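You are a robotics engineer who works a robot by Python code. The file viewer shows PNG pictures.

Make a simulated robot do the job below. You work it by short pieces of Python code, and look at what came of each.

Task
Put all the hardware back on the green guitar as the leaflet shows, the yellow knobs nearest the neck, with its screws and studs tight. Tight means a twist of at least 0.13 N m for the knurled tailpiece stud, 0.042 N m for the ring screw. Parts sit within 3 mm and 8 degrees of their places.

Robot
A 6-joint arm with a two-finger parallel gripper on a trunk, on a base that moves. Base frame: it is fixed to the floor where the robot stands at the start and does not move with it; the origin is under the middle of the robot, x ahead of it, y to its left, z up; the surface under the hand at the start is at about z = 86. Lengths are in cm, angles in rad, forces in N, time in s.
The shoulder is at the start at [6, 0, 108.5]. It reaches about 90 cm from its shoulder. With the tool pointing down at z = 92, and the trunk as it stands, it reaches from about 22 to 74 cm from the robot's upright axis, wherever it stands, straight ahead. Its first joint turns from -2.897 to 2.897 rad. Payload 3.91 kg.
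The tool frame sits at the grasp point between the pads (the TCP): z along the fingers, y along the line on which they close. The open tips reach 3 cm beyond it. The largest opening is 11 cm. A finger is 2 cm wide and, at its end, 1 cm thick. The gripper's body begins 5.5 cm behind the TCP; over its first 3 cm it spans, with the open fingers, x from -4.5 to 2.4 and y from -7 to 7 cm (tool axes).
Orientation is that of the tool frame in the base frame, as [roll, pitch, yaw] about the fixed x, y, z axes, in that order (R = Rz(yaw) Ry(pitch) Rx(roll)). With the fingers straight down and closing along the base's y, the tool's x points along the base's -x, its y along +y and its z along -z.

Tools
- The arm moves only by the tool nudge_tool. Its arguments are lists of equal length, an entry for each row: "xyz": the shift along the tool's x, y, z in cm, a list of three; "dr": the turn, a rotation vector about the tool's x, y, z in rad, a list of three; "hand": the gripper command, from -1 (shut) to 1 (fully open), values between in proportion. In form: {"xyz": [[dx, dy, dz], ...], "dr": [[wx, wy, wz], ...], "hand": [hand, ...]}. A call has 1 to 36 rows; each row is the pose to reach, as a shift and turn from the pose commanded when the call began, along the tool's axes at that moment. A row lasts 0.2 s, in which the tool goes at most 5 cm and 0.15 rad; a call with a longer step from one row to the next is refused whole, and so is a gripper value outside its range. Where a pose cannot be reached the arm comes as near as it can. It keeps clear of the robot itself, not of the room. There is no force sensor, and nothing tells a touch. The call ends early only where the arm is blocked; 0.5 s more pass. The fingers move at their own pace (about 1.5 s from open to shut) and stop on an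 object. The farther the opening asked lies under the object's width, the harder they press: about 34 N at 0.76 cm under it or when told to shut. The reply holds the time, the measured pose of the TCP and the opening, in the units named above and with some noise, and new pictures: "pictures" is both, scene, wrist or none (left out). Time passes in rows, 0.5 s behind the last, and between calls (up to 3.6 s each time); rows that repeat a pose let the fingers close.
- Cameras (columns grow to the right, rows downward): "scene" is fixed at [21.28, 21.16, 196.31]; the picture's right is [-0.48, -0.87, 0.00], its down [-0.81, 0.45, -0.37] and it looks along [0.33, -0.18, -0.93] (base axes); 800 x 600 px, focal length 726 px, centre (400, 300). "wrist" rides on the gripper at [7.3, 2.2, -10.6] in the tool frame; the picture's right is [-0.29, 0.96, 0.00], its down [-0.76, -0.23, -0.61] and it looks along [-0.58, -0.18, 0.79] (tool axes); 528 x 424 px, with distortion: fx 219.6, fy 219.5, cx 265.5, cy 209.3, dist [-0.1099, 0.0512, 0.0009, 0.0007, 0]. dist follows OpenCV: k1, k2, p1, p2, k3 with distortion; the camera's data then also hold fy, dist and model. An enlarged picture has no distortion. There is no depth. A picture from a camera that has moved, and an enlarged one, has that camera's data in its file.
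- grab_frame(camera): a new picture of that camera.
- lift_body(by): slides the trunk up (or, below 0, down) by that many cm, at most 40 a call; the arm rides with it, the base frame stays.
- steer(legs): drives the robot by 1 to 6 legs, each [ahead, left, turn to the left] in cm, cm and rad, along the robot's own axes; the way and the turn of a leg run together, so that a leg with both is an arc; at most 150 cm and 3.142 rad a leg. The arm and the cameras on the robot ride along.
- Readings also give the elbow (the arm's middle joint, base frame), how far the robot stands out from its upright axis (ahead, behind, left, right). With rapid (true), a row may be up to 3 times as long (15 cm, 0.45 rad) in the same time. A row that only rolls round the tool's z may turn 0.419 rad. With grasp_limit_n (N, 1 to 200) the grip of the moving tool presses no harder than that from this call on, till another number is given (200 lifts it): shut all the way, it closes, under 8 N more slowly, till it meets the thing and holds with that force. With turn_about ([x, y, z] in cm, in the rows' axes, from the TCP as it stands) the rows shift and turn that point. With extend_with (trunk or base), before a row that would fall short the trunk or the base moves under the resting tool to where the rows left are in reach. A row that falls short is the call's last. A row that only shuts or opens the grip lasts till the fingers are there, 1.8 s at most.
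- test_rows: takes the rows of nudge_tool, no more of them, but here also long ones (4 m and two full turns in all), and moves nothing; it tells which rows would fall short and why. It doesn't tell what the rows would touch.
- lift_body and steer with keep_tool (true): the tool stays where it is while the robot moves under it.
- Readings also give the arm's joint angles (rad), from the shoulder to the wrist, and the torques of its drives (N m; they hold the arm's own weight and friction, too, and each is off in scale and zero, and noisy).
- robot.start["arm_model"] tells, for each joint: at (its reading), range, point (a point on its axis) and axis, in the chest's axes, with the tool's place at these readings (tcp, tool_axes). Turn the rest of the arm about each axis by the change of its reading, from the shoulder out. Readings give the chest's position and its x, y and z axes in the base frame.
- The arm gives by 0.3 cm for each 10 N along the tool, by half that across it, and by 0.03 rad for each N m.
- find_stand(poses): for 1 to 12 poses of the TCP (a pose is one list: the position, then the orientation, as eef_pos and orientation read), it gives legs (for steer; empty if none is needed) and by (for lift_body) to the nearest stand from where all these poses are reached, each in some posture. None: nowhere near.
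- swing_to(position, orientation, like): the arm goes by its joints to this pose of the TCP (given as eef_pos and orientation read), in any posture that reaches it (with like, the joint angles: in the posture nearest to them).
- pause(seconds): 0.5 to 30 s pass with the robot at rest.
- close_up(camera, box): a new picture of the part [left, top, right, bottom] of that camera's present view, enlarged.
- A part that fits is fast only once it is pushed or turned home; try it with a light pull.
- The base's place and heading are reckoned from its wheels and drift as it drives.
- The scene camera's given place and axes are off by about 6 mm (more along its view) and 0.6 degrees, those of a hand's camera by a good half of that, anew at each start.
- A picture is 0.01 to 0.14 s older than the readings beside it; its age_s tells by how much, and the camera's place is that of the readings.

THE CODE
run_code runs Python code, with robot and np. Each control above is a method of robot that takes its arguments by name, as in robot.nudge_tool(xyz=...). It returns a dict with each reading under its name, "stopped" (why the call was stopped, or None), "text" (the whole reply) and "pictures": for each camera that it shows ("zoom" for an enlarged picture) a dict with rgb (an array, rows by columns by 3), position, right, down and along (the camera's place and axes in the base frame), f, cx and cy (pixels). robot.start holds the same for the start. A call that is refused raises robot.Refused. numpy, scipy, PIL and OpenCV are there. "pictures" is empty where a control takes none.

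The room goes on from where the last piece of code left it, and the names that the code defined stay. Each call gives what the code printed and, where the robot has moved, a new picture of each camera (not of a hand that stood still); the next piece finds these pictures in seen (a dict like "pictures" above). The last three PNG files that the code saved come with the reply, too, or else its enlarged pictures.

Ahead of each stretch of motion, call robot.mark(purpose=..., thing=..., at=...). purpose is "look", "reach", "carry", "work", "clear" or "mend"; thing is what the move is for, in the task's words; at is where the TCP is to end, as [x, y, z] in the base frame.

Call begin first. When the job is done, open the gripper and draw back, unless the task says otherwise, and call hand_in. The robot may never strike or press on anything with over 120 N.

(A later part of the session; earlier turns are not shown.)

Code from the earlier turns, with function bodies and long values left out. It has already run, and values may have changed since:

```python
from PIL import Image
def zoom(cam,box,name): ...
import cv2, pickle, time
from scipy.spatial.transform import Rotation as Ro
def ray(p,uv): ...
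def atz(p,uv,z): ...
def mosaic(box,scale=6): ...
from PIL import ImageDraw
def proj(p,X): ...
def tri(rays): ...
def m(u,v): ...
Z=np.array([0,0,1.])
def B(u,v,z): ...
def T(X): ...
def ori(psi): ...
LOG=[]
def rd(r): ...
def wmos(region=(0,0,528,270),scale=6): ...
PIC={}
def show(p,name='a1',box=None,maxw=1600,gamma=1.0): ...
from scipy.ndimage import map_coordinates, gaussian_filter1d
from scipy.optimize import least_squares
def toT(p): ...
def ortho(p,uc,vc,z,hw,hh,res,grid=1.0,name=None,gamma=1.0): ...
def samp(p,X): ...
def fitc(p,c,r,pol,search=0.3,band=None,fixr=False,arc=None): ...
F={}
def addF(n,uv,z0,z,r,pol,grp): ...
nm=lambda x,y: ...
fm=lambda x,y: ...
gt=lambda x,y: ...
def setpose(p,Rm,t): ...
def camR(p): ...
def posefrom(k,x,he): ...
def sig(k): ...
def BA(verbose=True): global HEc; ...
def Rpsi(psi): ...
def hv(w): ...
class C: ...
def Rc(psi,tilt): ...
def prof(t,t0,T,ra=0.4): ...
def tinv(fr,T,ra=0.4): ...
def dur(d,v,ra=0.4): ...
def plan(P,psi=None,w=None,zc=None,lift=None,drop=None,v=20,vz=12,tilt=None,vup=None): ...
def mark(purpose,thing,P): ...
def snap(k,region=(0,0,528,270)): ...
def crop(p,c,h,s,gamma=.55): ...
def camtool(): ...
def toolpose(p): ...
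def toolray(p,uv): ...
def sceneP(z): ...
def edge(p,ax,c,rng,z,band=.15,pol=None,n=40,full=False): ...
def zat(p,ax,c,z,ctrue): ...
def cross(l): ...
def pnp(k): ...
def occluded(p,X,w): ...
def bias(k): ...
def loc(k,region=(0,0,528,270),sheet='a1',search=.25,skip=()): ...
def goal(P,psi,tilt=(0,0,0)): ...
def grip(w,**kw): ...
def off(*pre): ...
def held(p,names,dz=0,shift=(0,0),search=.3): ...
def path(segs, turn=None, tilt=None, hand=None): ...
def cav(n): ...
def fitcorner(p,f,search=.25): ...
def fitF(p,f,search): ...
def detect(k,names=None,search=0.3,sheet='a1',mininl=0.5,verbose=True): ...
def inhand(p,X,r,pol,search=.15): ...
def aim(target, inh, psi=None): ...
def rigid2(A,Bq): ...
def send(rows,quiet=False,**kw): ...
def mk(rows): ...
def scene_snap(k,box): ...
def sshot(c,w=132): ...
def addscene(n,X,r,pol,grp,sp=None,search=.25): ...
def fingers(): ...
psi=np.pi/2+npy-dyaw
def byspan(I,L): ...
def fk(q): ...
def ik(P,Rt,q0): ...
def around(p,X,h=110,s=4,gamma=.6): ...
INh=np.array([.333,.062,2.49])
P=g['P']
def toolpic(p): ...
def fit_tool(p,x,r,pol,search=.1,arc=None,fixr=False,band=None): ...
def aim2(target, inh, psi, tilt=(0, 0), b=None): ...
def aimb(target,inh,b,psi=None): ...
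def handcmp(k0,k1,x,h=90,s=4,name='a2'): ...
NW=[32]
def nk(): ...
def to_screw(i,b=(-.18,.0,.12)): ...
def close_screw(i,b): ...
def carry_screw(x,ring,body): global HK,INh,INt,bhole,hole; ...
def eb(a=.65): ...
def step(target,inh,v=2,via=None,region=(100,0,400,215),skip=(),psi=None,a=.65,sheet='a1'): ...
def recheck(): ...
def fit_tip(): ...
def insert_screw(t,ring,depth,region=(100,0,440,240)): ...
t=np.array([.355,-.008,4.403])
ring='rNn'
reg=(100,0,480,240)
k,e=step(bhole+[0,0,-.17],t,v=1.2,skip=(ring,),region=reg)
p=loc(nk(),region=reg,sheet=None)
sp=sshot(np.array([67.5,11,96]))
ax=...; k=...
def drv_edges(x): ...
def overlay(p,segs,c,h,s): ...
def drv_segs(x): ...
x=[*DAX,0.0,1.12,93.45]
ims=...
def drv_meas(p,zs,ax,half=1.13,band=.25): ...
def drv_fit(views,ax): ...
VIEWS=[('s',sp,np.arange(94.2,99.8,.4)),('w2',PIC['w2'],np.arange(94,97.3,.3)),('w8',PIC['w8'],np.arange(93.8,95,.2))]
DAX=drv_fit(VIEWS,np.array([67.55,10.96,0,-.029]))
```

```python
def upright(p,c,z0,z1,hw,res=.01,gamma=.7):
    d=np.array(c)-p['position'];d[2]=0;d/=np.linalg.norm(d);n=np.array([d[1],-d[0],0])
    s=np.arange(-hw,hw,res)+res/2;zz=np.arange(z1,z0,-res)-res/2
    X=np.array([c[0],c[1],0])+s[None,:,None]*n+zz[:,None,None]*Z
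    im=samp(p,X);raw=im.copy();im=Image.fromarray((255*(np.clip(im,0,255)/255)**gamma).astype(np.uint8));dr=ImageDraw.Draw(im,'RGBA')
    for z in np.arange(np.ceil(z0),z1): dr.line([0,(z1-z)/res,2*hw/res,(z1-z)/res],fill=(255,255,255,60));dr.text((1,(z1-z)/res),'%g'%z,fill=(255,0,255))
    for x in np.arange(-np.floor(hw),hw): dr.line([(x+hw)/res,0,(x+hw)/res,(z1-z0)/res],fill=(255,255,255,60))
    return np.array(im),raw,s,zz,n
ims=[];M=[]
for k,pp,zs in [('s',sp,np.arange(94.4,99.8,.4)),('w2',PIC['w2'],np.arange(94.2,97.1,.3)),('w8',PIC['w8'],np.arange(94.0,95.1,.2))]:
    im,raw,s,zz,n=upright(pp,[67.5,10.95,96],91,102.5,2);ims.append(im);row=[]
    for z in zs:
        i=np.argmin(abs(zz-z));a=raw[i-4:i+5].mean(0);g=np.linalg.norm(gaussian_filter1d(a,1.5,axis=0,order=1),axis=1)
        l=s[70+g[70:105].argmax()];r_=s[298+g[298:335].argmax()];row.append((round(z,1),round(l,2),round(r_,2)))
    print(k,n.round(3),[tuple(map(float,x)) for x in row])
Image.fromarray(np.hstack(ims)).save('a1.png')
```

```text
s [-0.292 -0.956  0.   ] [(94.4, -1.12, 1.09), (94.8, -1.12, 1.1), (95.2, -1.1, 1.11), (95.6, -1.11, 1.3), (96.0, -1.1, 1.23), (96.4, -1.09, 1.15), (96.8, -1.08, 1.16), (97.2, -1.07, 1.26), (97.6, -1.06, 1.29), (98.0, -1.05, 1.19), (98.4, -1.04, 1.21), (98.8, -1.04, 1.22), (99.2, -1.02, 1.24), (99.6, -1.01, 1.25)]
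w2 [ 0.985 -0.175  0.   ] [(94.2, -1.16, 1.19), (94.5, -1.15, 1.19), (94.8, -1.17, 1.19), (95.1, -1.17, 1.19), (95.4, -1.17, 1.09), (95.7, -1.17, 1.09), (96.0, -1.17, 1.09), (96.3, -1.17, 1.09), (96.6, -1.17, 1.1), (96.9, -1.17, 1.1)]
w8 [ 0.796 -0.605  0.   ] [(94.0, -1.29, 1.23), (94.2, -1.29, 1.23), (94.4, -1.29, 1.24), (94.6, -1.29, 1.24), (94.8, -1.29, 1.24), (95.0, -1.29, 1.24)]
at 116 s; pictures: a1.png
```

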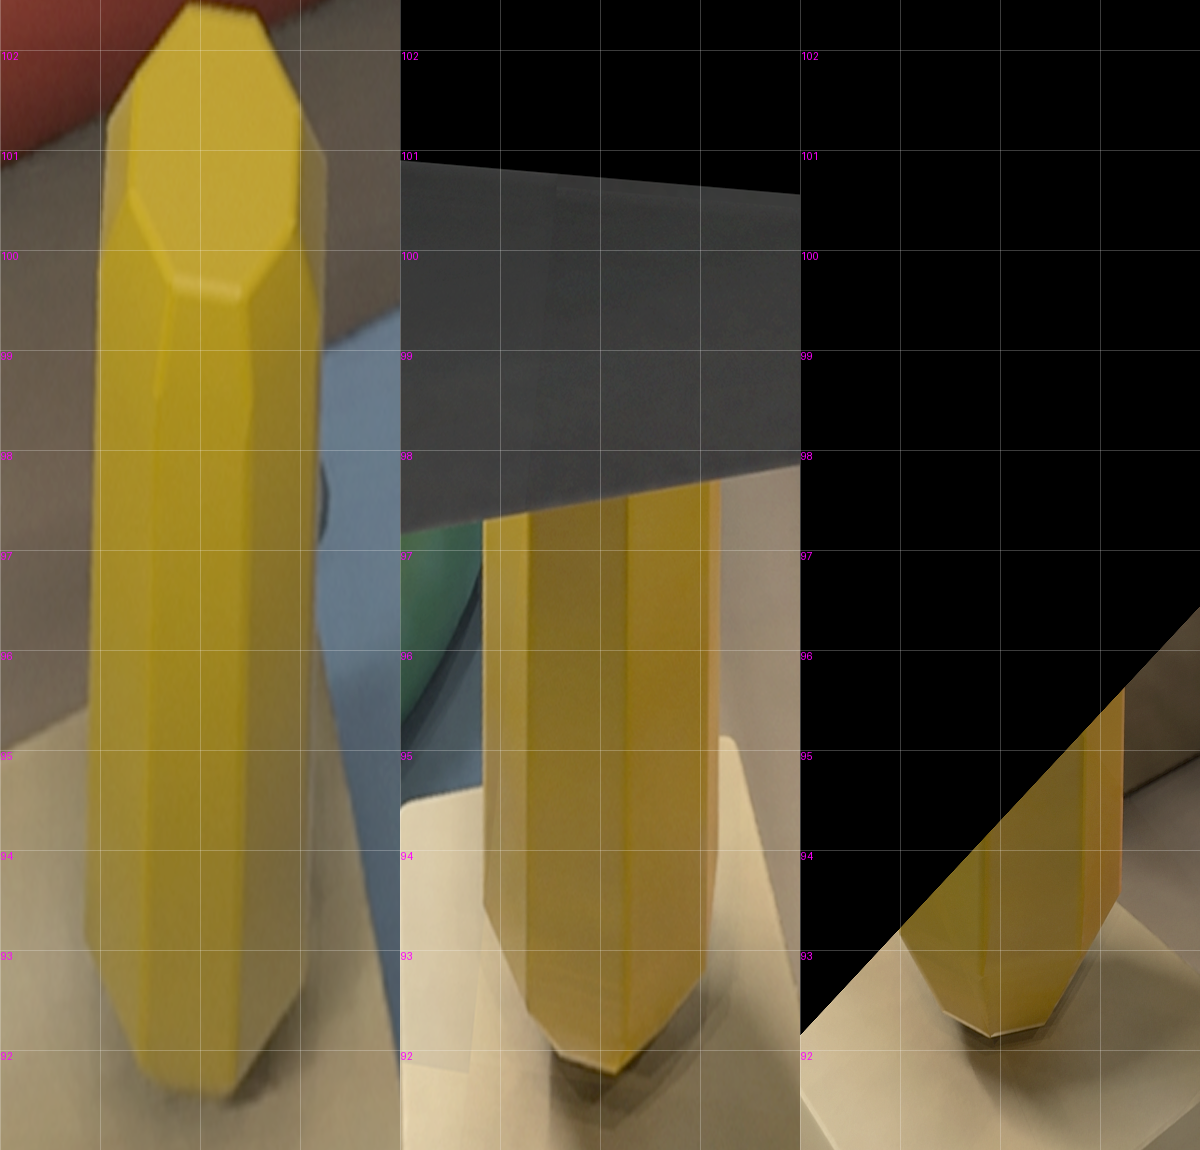

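```python
DAX=np.array([67.508,10.924,-.0036,-.026]);dax=lambda z:np.array([DAX[0]+DAX[2]*(z-96),DAX[1]+DAX[3]*(z-96),z])
AXH=np.array([-.025,.06,0]);psiD=np.radians(67.5);tiltD=(.026,-.0036)
C.rb=np.array([0,-.001,0.]);b=(-.08,.12,.03)
g1=aim2(dax(105.3),AXH,psiD,tiltD,b);g2=aim2(dax(97.65),AXH,psiD,tiltD,b)
rows=path([([C.P[0],C.P[1],105.3],13,6.5),(g1['P'],18,.6),(g2['P'],8,0)],turn=(g2['psi'],1,1),tilt=g2['tilt'],hand=[(1,.1,3.8)])
print(np.array([list(r[0])+[r[1],r[3]] for r in rows]).round(1))
mark('reach','hex driver',g2['P'])
r=send(rows)
p=loc(nk(),region=(0,0,528,270));show(p,'a2')
print('axis off',(C.Pt+C.Rt@AXH-dax(97.65)).round(3))
```

```text
[[ 51.4  28.6  96.7  -0.    2. ]
 [ 51.4  28.6  98.5  -0.    2. ]
 [ 51.7  28.2 101.    0.    2. ]
 [ 52.9  26.8 103.4   0.1   3.8]
 [ 54.8  24.7 104.9   0.2   3.8]
 [ 56.7  22.6 105.3   0.4   3.8]
 [ 58.6  20.5 105.3   0.5   3.8]
 [ 60.5  18.4 105.3   0.7   3.8]
 [ 62.4  16.3 105.3   0.8   3.8]
 [ 64.2  14.2 105.3   0.9   3.8]
 [ 66.1  12.2 105.3   1.1   3.8]
 [ 67.3  10.9 105.3   1.2   3.8]
 [ 67.6  10.5 104.8   1.2   3.8]
 [ 67.6  10.6 103.6   1.2   3.8]
 [ 67.6  10.6 102.1   1.2   3.8]
 [ 67.6  10.6 100.6   1.2   3.8]
 [ 67.6  10.7  99.1   1.2   3.8]
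 [ 67.6  10.7  98.    1.2   3.8]
 [ 67.6  10.7  97.6   1.2   3.8]]
t 121.1 rows 19 eef [67.5  10.74 97.56] eef-cmd [-0.13  0.02 -0.06] w 3.81 q7 -1.307 tq [-0.15, -19.98, -0.39, -5.67, -0.01, 0.06, 0.07] stopped None
w52 10 marks, med 0.010 dx [ 0.049 -0.006 -0.091] [-0.      0.0002  0.0018]
w52 TCP [67.591 10.857 97.508] psi 1.1794 tilt [ 0.0291 -0.003 ] | bias [-0.037  0.142 -0.111] [ 0.0031 -0.0004  0.0013]
axis off [ 0.043  0.022 -0.141]
at 121 s; pictures: scene, wrist, a1.png, a2.png
```

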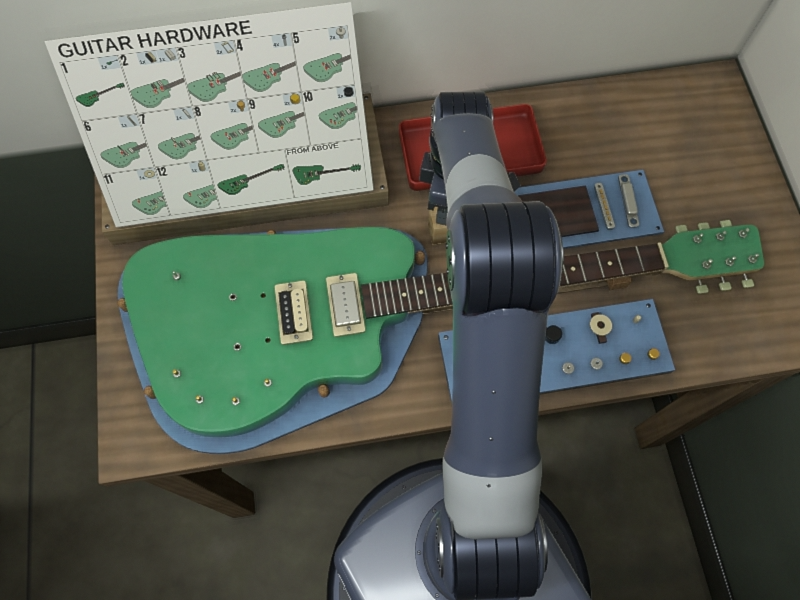

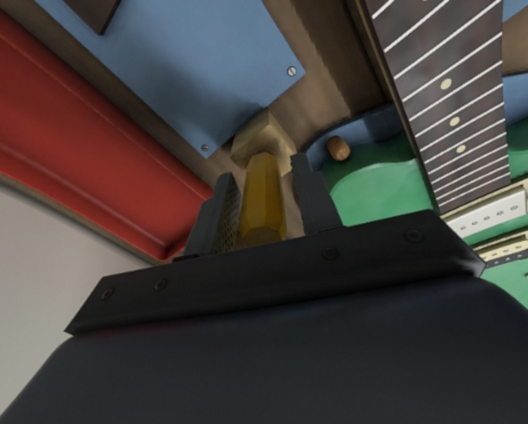

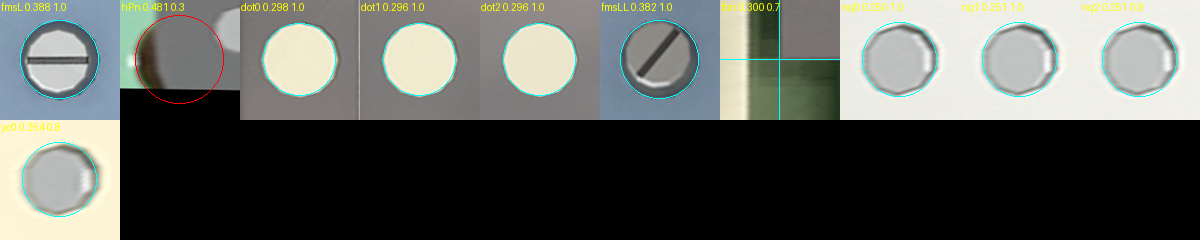

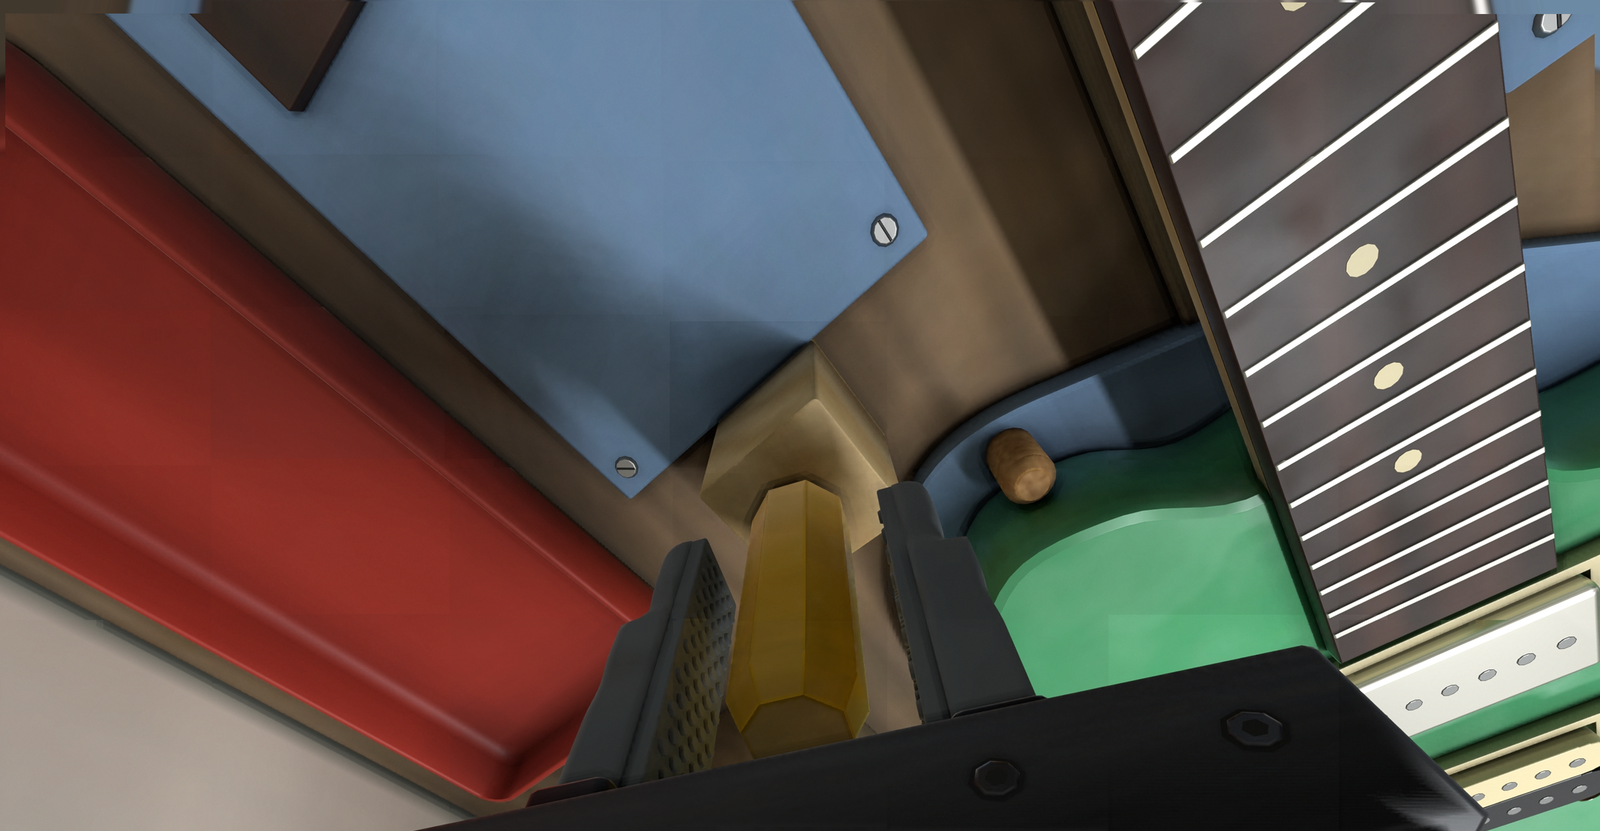

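```python
r=grip(0)
p=loc(nk(),region=(130,0,480,270));KD='w%d'%NW[0]
DPOSE=(C.Pt.copy(),C.Rt.copy(),C.P.copy(),C.psi,C.tilt.copy())
assert 1.95<LOG[-1]['grip_width']<2.25
SC={n:np.array([*F[h]['X'][:2],93.19]) for n,h in(('Bn','hBn'),('Bf','hBf'),('Nn','hNn'),('Nf','hNf'))}
C.rb=np.array([0.002,.002,0.]);psi=3.3
g=aim2(SC['Bn']+[0,0,1.1],AXH+[0,0,10.9],psi,(0,0),(-.11,.13,.02));P=g['P']
up=np.array([DAX[2],DAX[3],1])
rows=path([(C.P+up*8.5,8,1.5),([P[0],P[1],106],16,.5),(P,3,0)],turn=(g['psi'],1,1),tilt=g['tilt'])
print(len(rows),robot.test_rows(**mk(rows))['text'])
mark('carry','hex driver',P)
r=send(rows)
HK=nk();p=loc(HK,region=(0,0,528,270));show(p,'a2')
sp=sshot(SC['Bn']);Image.fromarray(sp['rgb']).save('a3.png')
```

```text
t 121.8 rows 1 eef [67.47 10.78 97.6 ] eef-cmd [-0.15  0.06 -0.02] w 2.32 q7 -1.306 tq [0.2, -19.35, -0.25, -6.21, -0.02, 0.01, 0.01] stopped None
w53 5 marks, med 0.004 dx [0.001 0.014 0.004] [-0.0005 -0.001   0.0006]
w53 TCP [67.543 10.923 97.576] psi 1.1788 tilt [ 0.0285 -0.0026] | bias [-0.085  0.208 -0.043] [0.0025 0.     0.0007]
Traceback (most recent call last):
  File "code69", line 5, in <module>
    assert 1.95<LOG[-1]['grip_width']<2.25
           ^^^^^^^^^^^^^^^^^^^^^^^^^^^^^^^
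AssertionError
at 122 s; pictures: scene, wrist, a1.png
```

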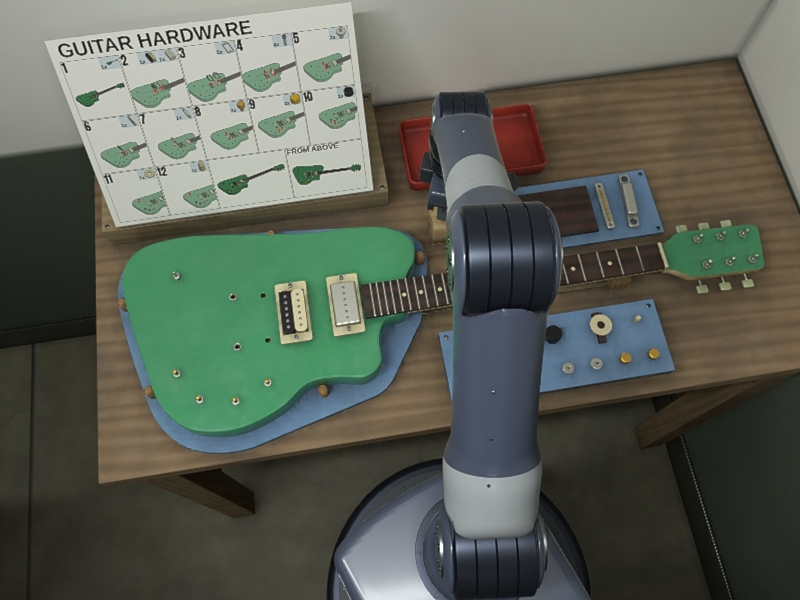

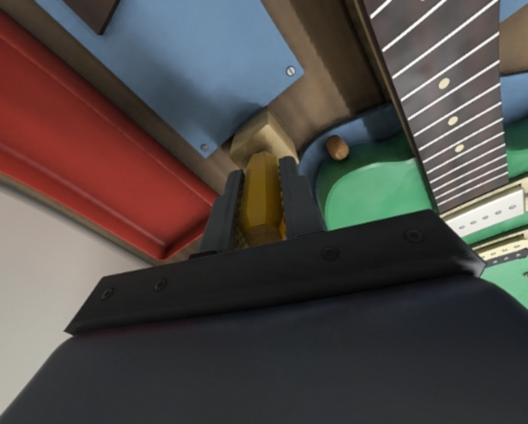

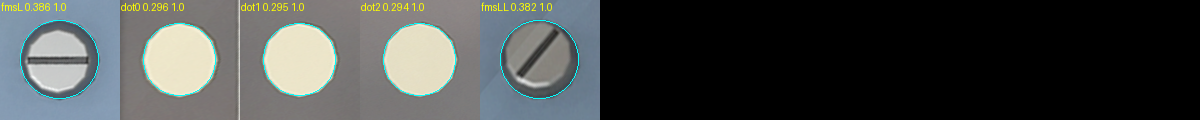

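```python
a=[ortho(toolpic(PIC[k]),0,0,z_,2.2,2.2,.007,grid=.5,gamma=.55) for k,z_ in(('w52',3.45),('w53',3.38))]
Image.fromarray(np.hstack(a)).save('a1.png')
handcmp('w52','w53',[0,0,0],h=330,s=1)
```

```text
at 122 s; pictures: a1.png, a2.png
```

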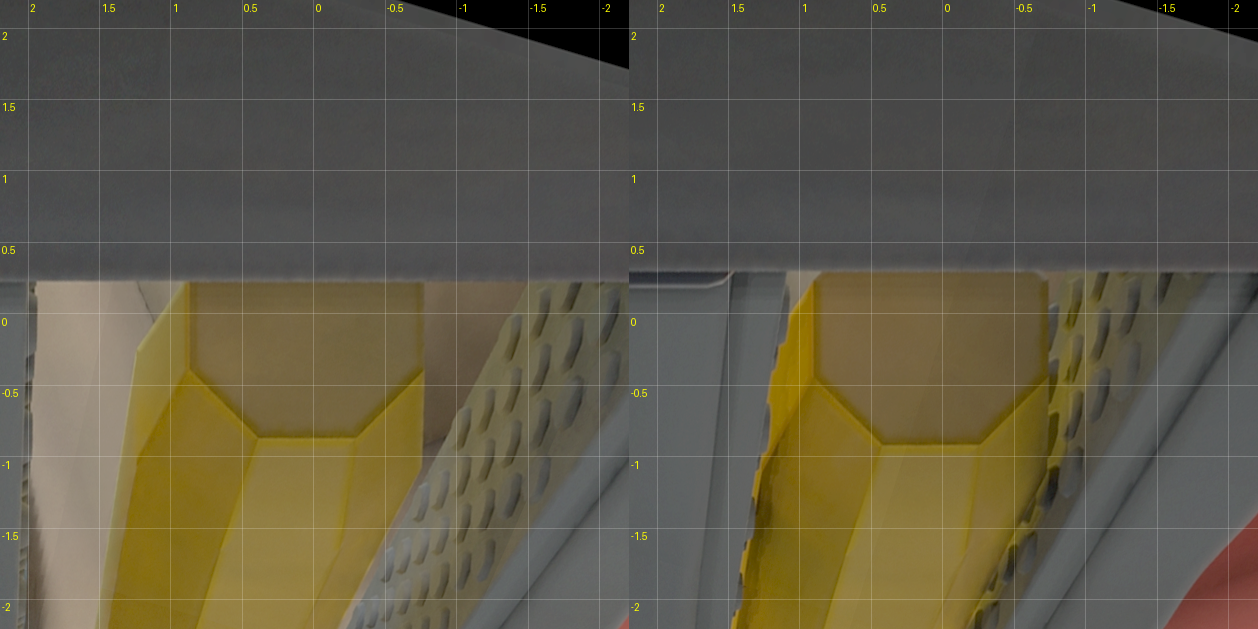

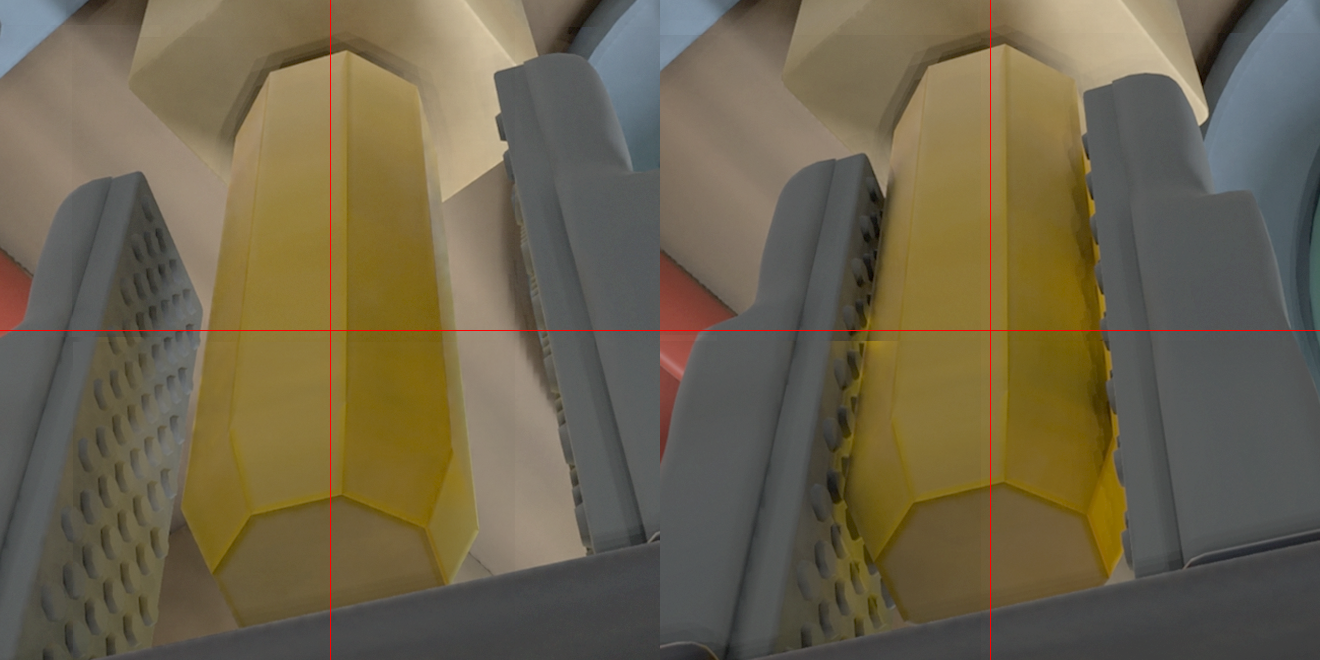

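```python
SC={n:np.array([*F[h]['X'][:2],93.19]) for n,h in(('Bn','hBn'),('Bf','hBf'),('Nn','hNn'),('Nf','hNf'))}
C.rb=np.array([0.002,.002,0.]);psi=3.3
g=aim2(SC['Bn']+[0,0,1.1],np.array([.07,.07,10.9]),psi,(0,0),(-.11,.13,.02));P=g['P']
up=np.array([DAX[2],DAX[3],1])
rows=path([(C.P+up*8.5,8,1.5),([P[0],P[1],106],16,.5),(P,3,0)],turn=(g['psi'],1,1),tilt=g['tilt'])
print(len(rows),robot.test_rows(**mk(rows))['text'])
mark('carry','hex driver',P)
r=send(rows)
HK=nk();p=loc(HK,region=(0,0,528,270));show(p,'a2')
sp=sshot(SC['Bn']);Image.fromarray(sp['rgb']).save('a3.png')
```

```text
25 every row is in reach
t 127.6 rows 25 eef [ 50.61  36.82 105.19] eef-cmd [-0.18  0.06  0.02] w 2.32 q7 -2.751 tq [0.36, -12.93, -0.46, -6.15, -0.04, -0.04, 0.0] stopped None
w54 32 marks, med 0.006 dx [-0.07  -0.014  0.068] [ 0.0016 -0.0013  0.0003]
w54 TCP [ 50.584  36.977 105.217] psi 3.3022 tilt [-0.004  -0.0024] | bias [-0.202  0.214  0.047] [-0.0021 -0.0004  0.0022]
at 128 s; pictures: scene, wrist, a1.png, a2.png, a3.png
```

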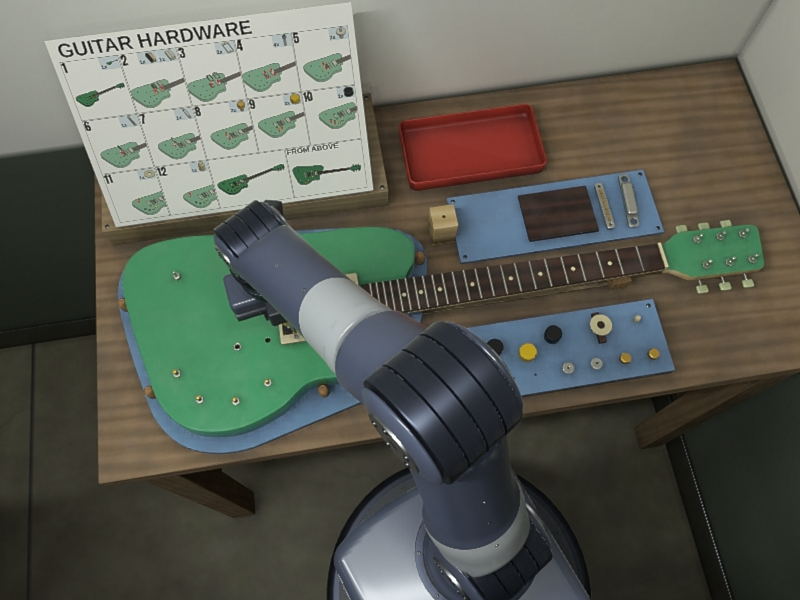

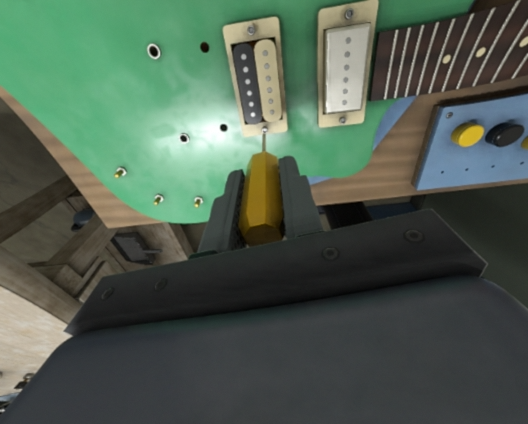

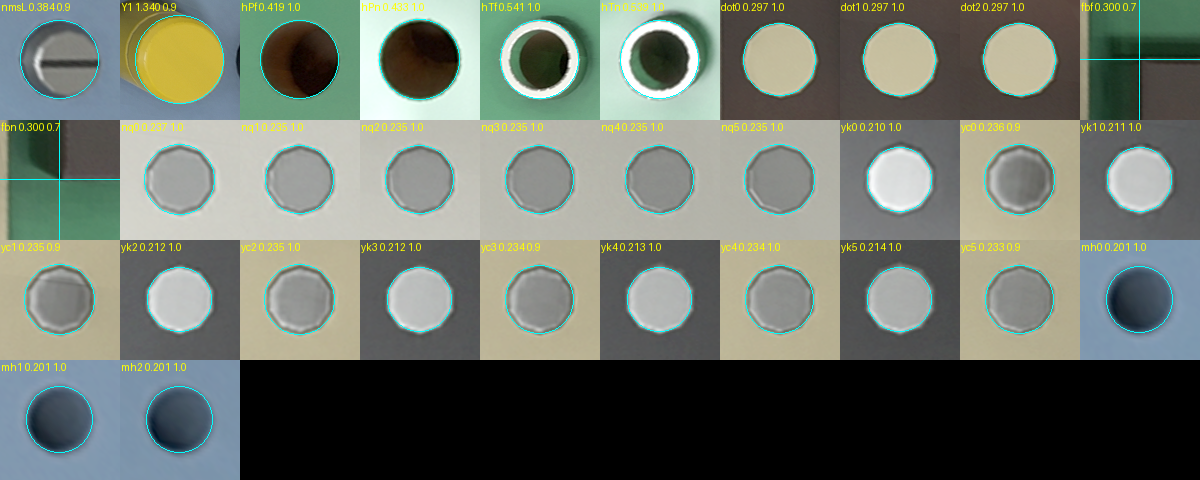

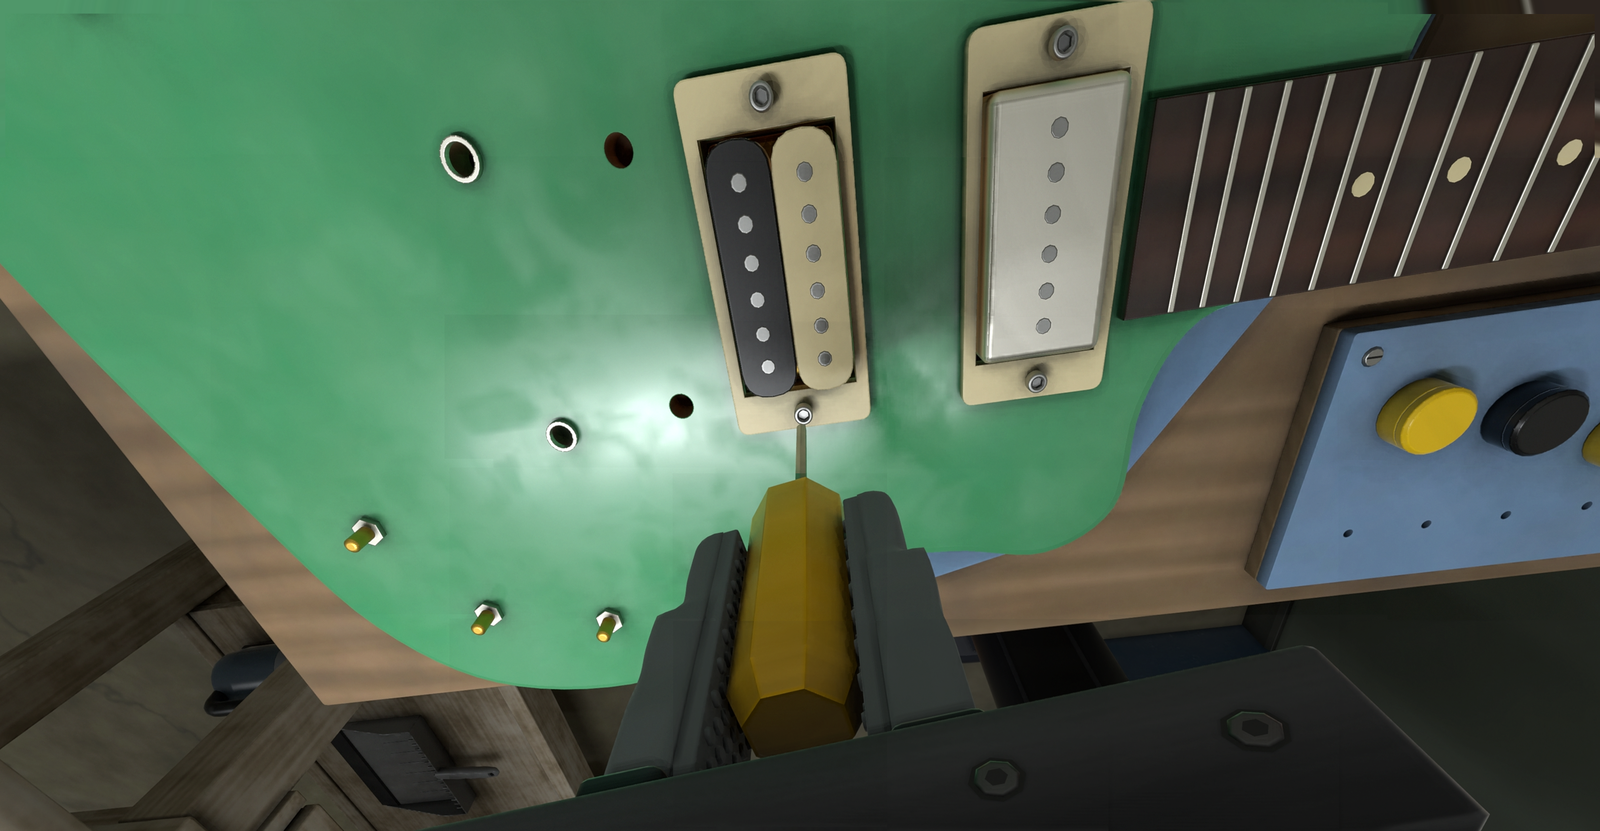

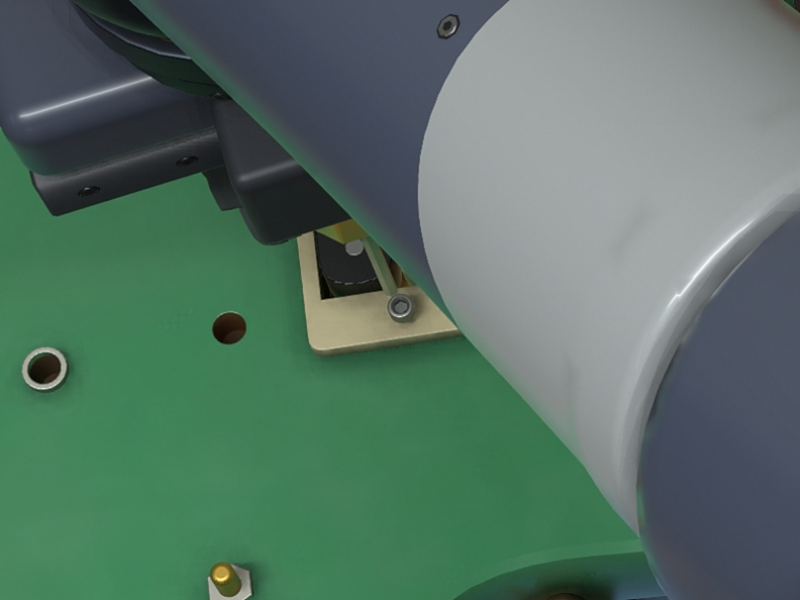

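```python
c=SC['Bn']
ims=[]
for z_ in (94.3,):
    ims=[ortho(q,c[0],c[1],z_,1.2,1.2,.004,grid=.2,gamma=.7) for q in(p,sp)]
Image.fromarray(np.hstack(ims)).save('a1.png')
ims=[ortho(q,*SC[n][:2],93.19,.5,.5,.0033,grid=.2,gamma=.7) for q,n in((p,'Bn'),(sp,'Bn'),(p,'Bf'),(p,'Nn'),(p,'Nf'))]
Image.fromarray(np.hstack(ims)).save('a2.png');print(SC,p['position'])
Image.fromarray(crop(p,proj(p,C.Pt+C.Rt@[.07,.07,9.5]),70,8,.7)).save('a3.png')
```

```text
{'Bn': array([50.75615484, 36.83483792, 93.19      ]), 'Bf': array([59.2347408 , 36.85122397, 93.19      ]), 'Nn': array([50.76861632, 28.85187916, 93.19      ]), 'Nf': array([59.24519308, 28.85854258, 93.19      ])} [ 57.63726168  35.91981268 115.71180537]
at 128 s; pictures: a1.png, a2.png, a3.png
```

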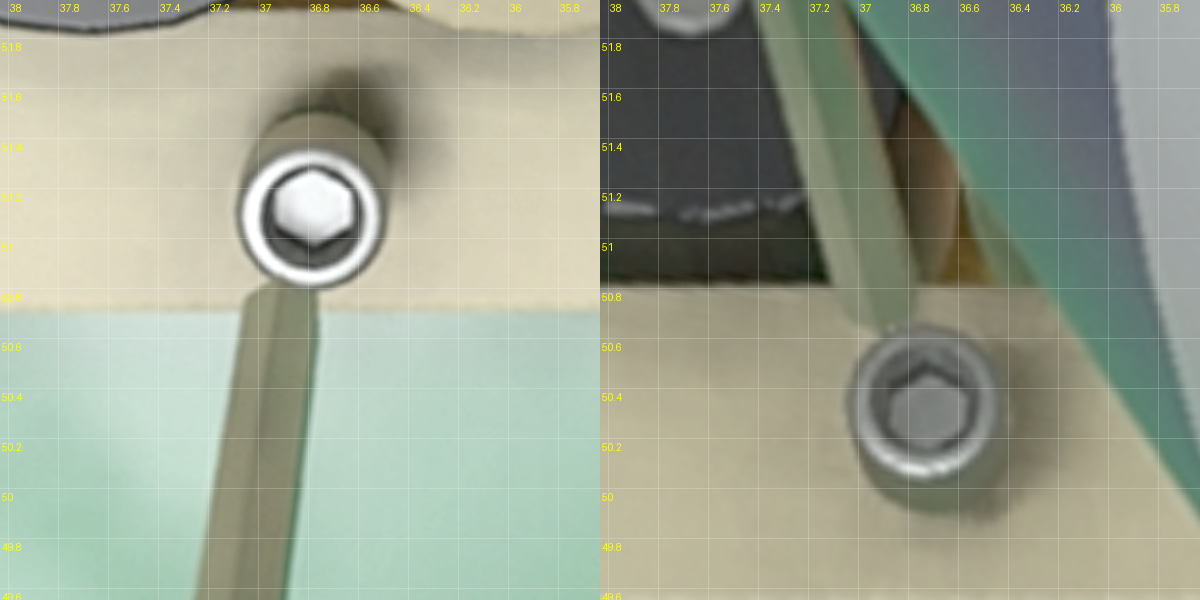

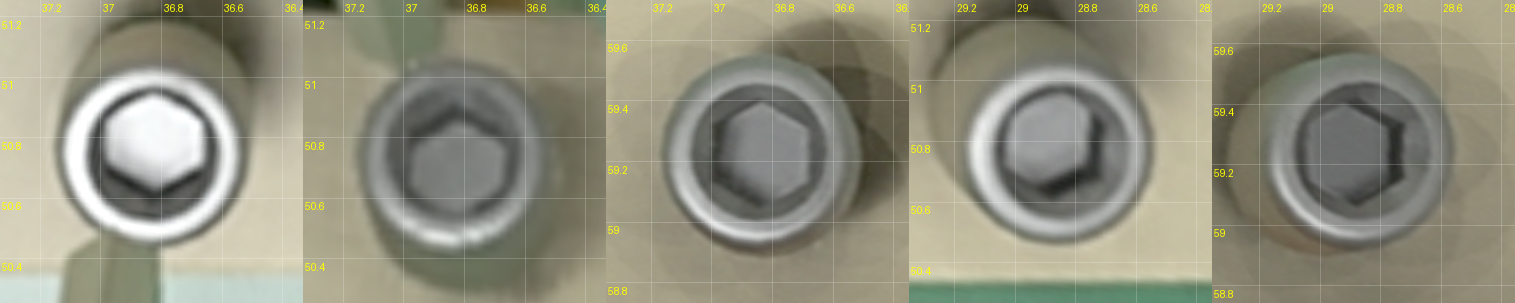

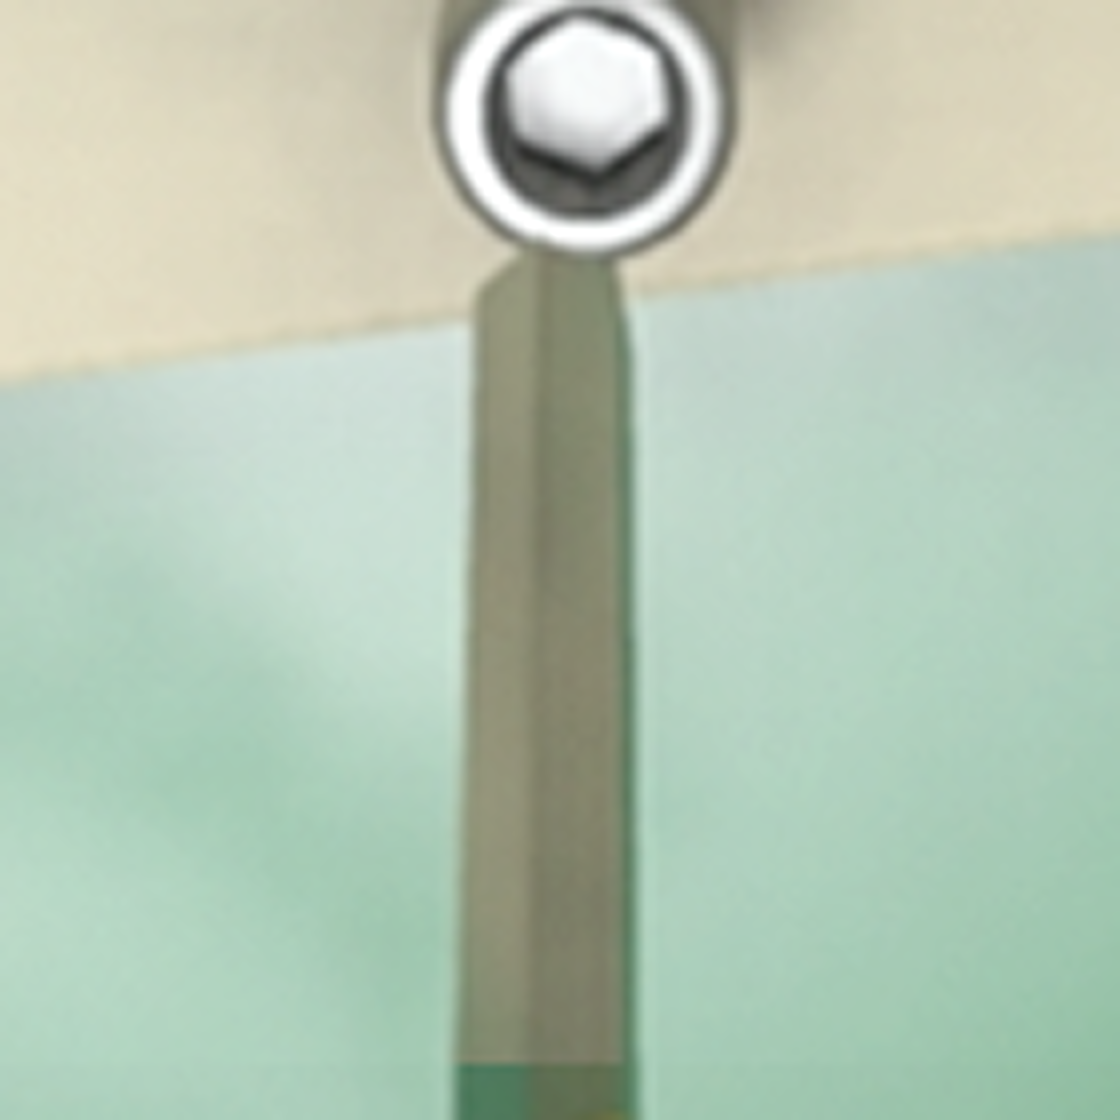

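```python
tipw=np.array([50.73,36.91,94.46]);INk=(tipw-C.Pt)@C.Rt;print(INk)
for n in SC:
    q=fitc(p,SC[n],.222,'d',.06);q2=fitc(sp,SC[n],.222,'d',.06) if n=='Bn' else None
    print(n,(q['c']-SC[n]).round(3),round(q['r'],3),q['inl'],None if q2 is None else (q2['c']-SC[n]).round(3))
for n in SC: SC[n][2]=93.18
SC['Bn'][:2]=[50.745,36.835]
BM=np.array([-.13,.16,.04]);REG=(130,0,440,170)
g=aim2(SC['Bn']+[0,0,.17],INk,np.radians(187.5),(0,0),eb())
mark('work','ring screw',g['P'])
r=send(plan(**g,v=2.5));k=nk();p=loc(k,region=REG)
print('tip off',(C.Pt+C.Rt@INk-SC['Bn']).round(3))
def lookscrew(n,name='a2',z=None):
    c=SC[n];z=c[2] if z is None else z
    Image.fromarray(np.hstack([ortho(q,c[0],c[1],z,1.,1.,.004,grid=.2,gamma=.7) for q in(PIC['w%d'%NW[0]],sshot(c))])).save(name+'.png')
lookscrew('Bn')
```

```text
[ 0.11500954  0.04122093 10.75719087]
Bn [-0.01  -0.005  0.   ] 0.223 1.0 [-0.013  0.004  0.   ]
Bf [-0.003 -0.003  0.   ] 0.226 1.0 None
Nn [-0.002 -0.002  0.   ] 0.227 0.8 None
Nf [0.001 0.006 0.   ] 0.226 0.7222222222222222 None
t 128.9 rows 5 eef [ 50.64  36.75 104.22] eef-cmd [-0.16  0.08  0.16] w 2.32 q7 -2.733 tq [0.09, -13.09, -0.32, -6.42, -0.04, 0.04, 0.01] stopped None
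w55 24 marks, med 0.004 dx [ 0.006  0.028 -0.073] [ 0.     -0.0002 -0.    ]
w55 TCP [ 50.687  36.806 104.1  ] psi 3.2717 tilt [-0.0017  0.0021] | bias [-0.115  0.14   0.037] [-0.0037  0.0017  0.0014]
tip off [ 0.04  -0.073  0.162]
at 129 s; pictures: scene, wrist, a1.png, a2.png
```

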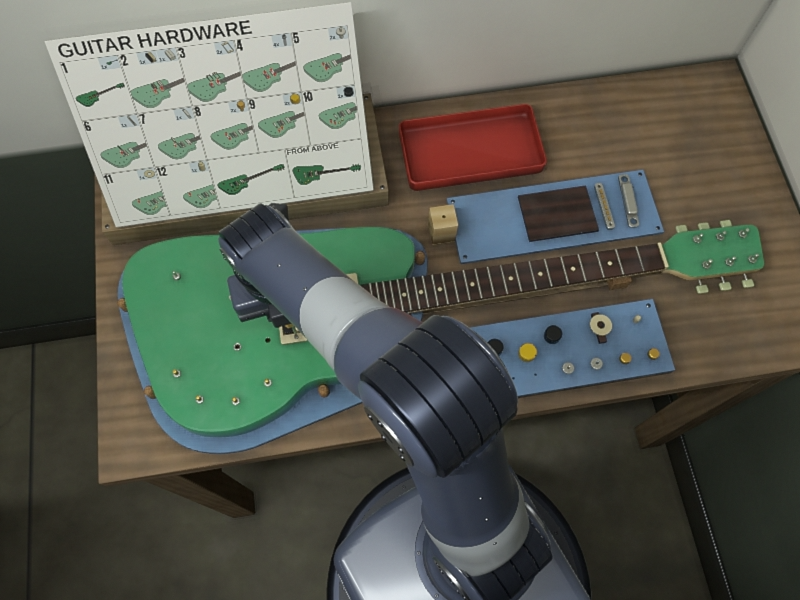

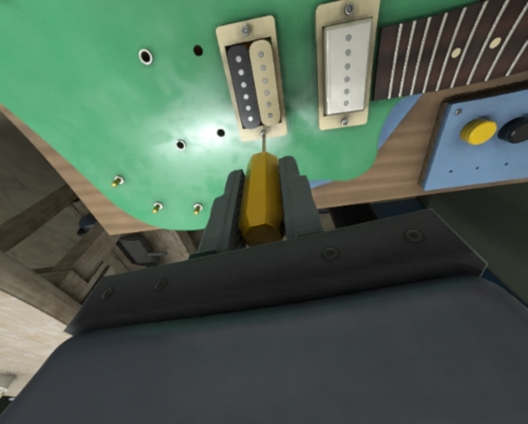

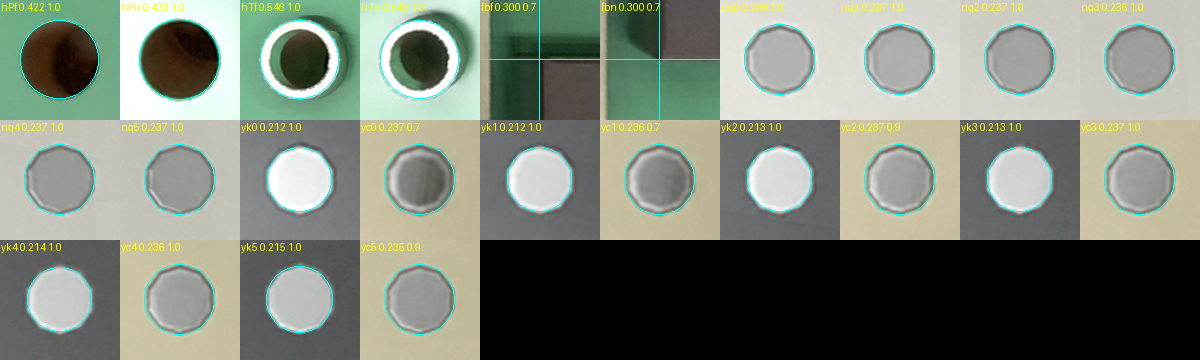

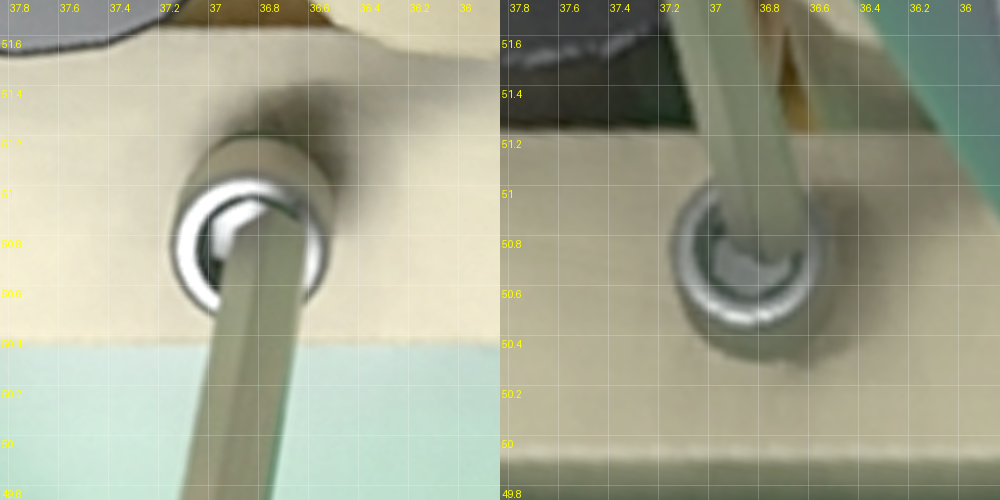

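```python
k,e=step(SC['Bn']+[0,0,-.33],INk,v=1.2,via=SC['Bn']+[0,0,.08],region=REG,a=.8)
print('tip',(C.Pt+C.Rt@INk-SC['Bn']).round(3))
lookscrew('Bn')
```

```text
t 130.0 rows 5 eef [ 50.55  36.75 103.98] eef-cmd [-0.21  0.01  0.41] w 2.32 q7 -2.73 tq [-0.08, -10.65, -0.36, -5.47, -0.05, -0.36, 0.06] stopped None
w56 24 marks, med 0.004 dx [-0.075 -0.082 -0.047] [ 0.0005  0.0005 -0.0012]
w56 TCP [ 50.676  36.902 103.922] psi 3.2723 tilt [-0.002   0.0043] | bias [-0.09   0.167  0.352] [-0.004   0.0039  0.002 ]
   off target [0.004 0.02  0.315]
tip [ 0.004  0.02  -0.015]
at 130 s; pictures: scene, wrist, a1.png, a2.png
```

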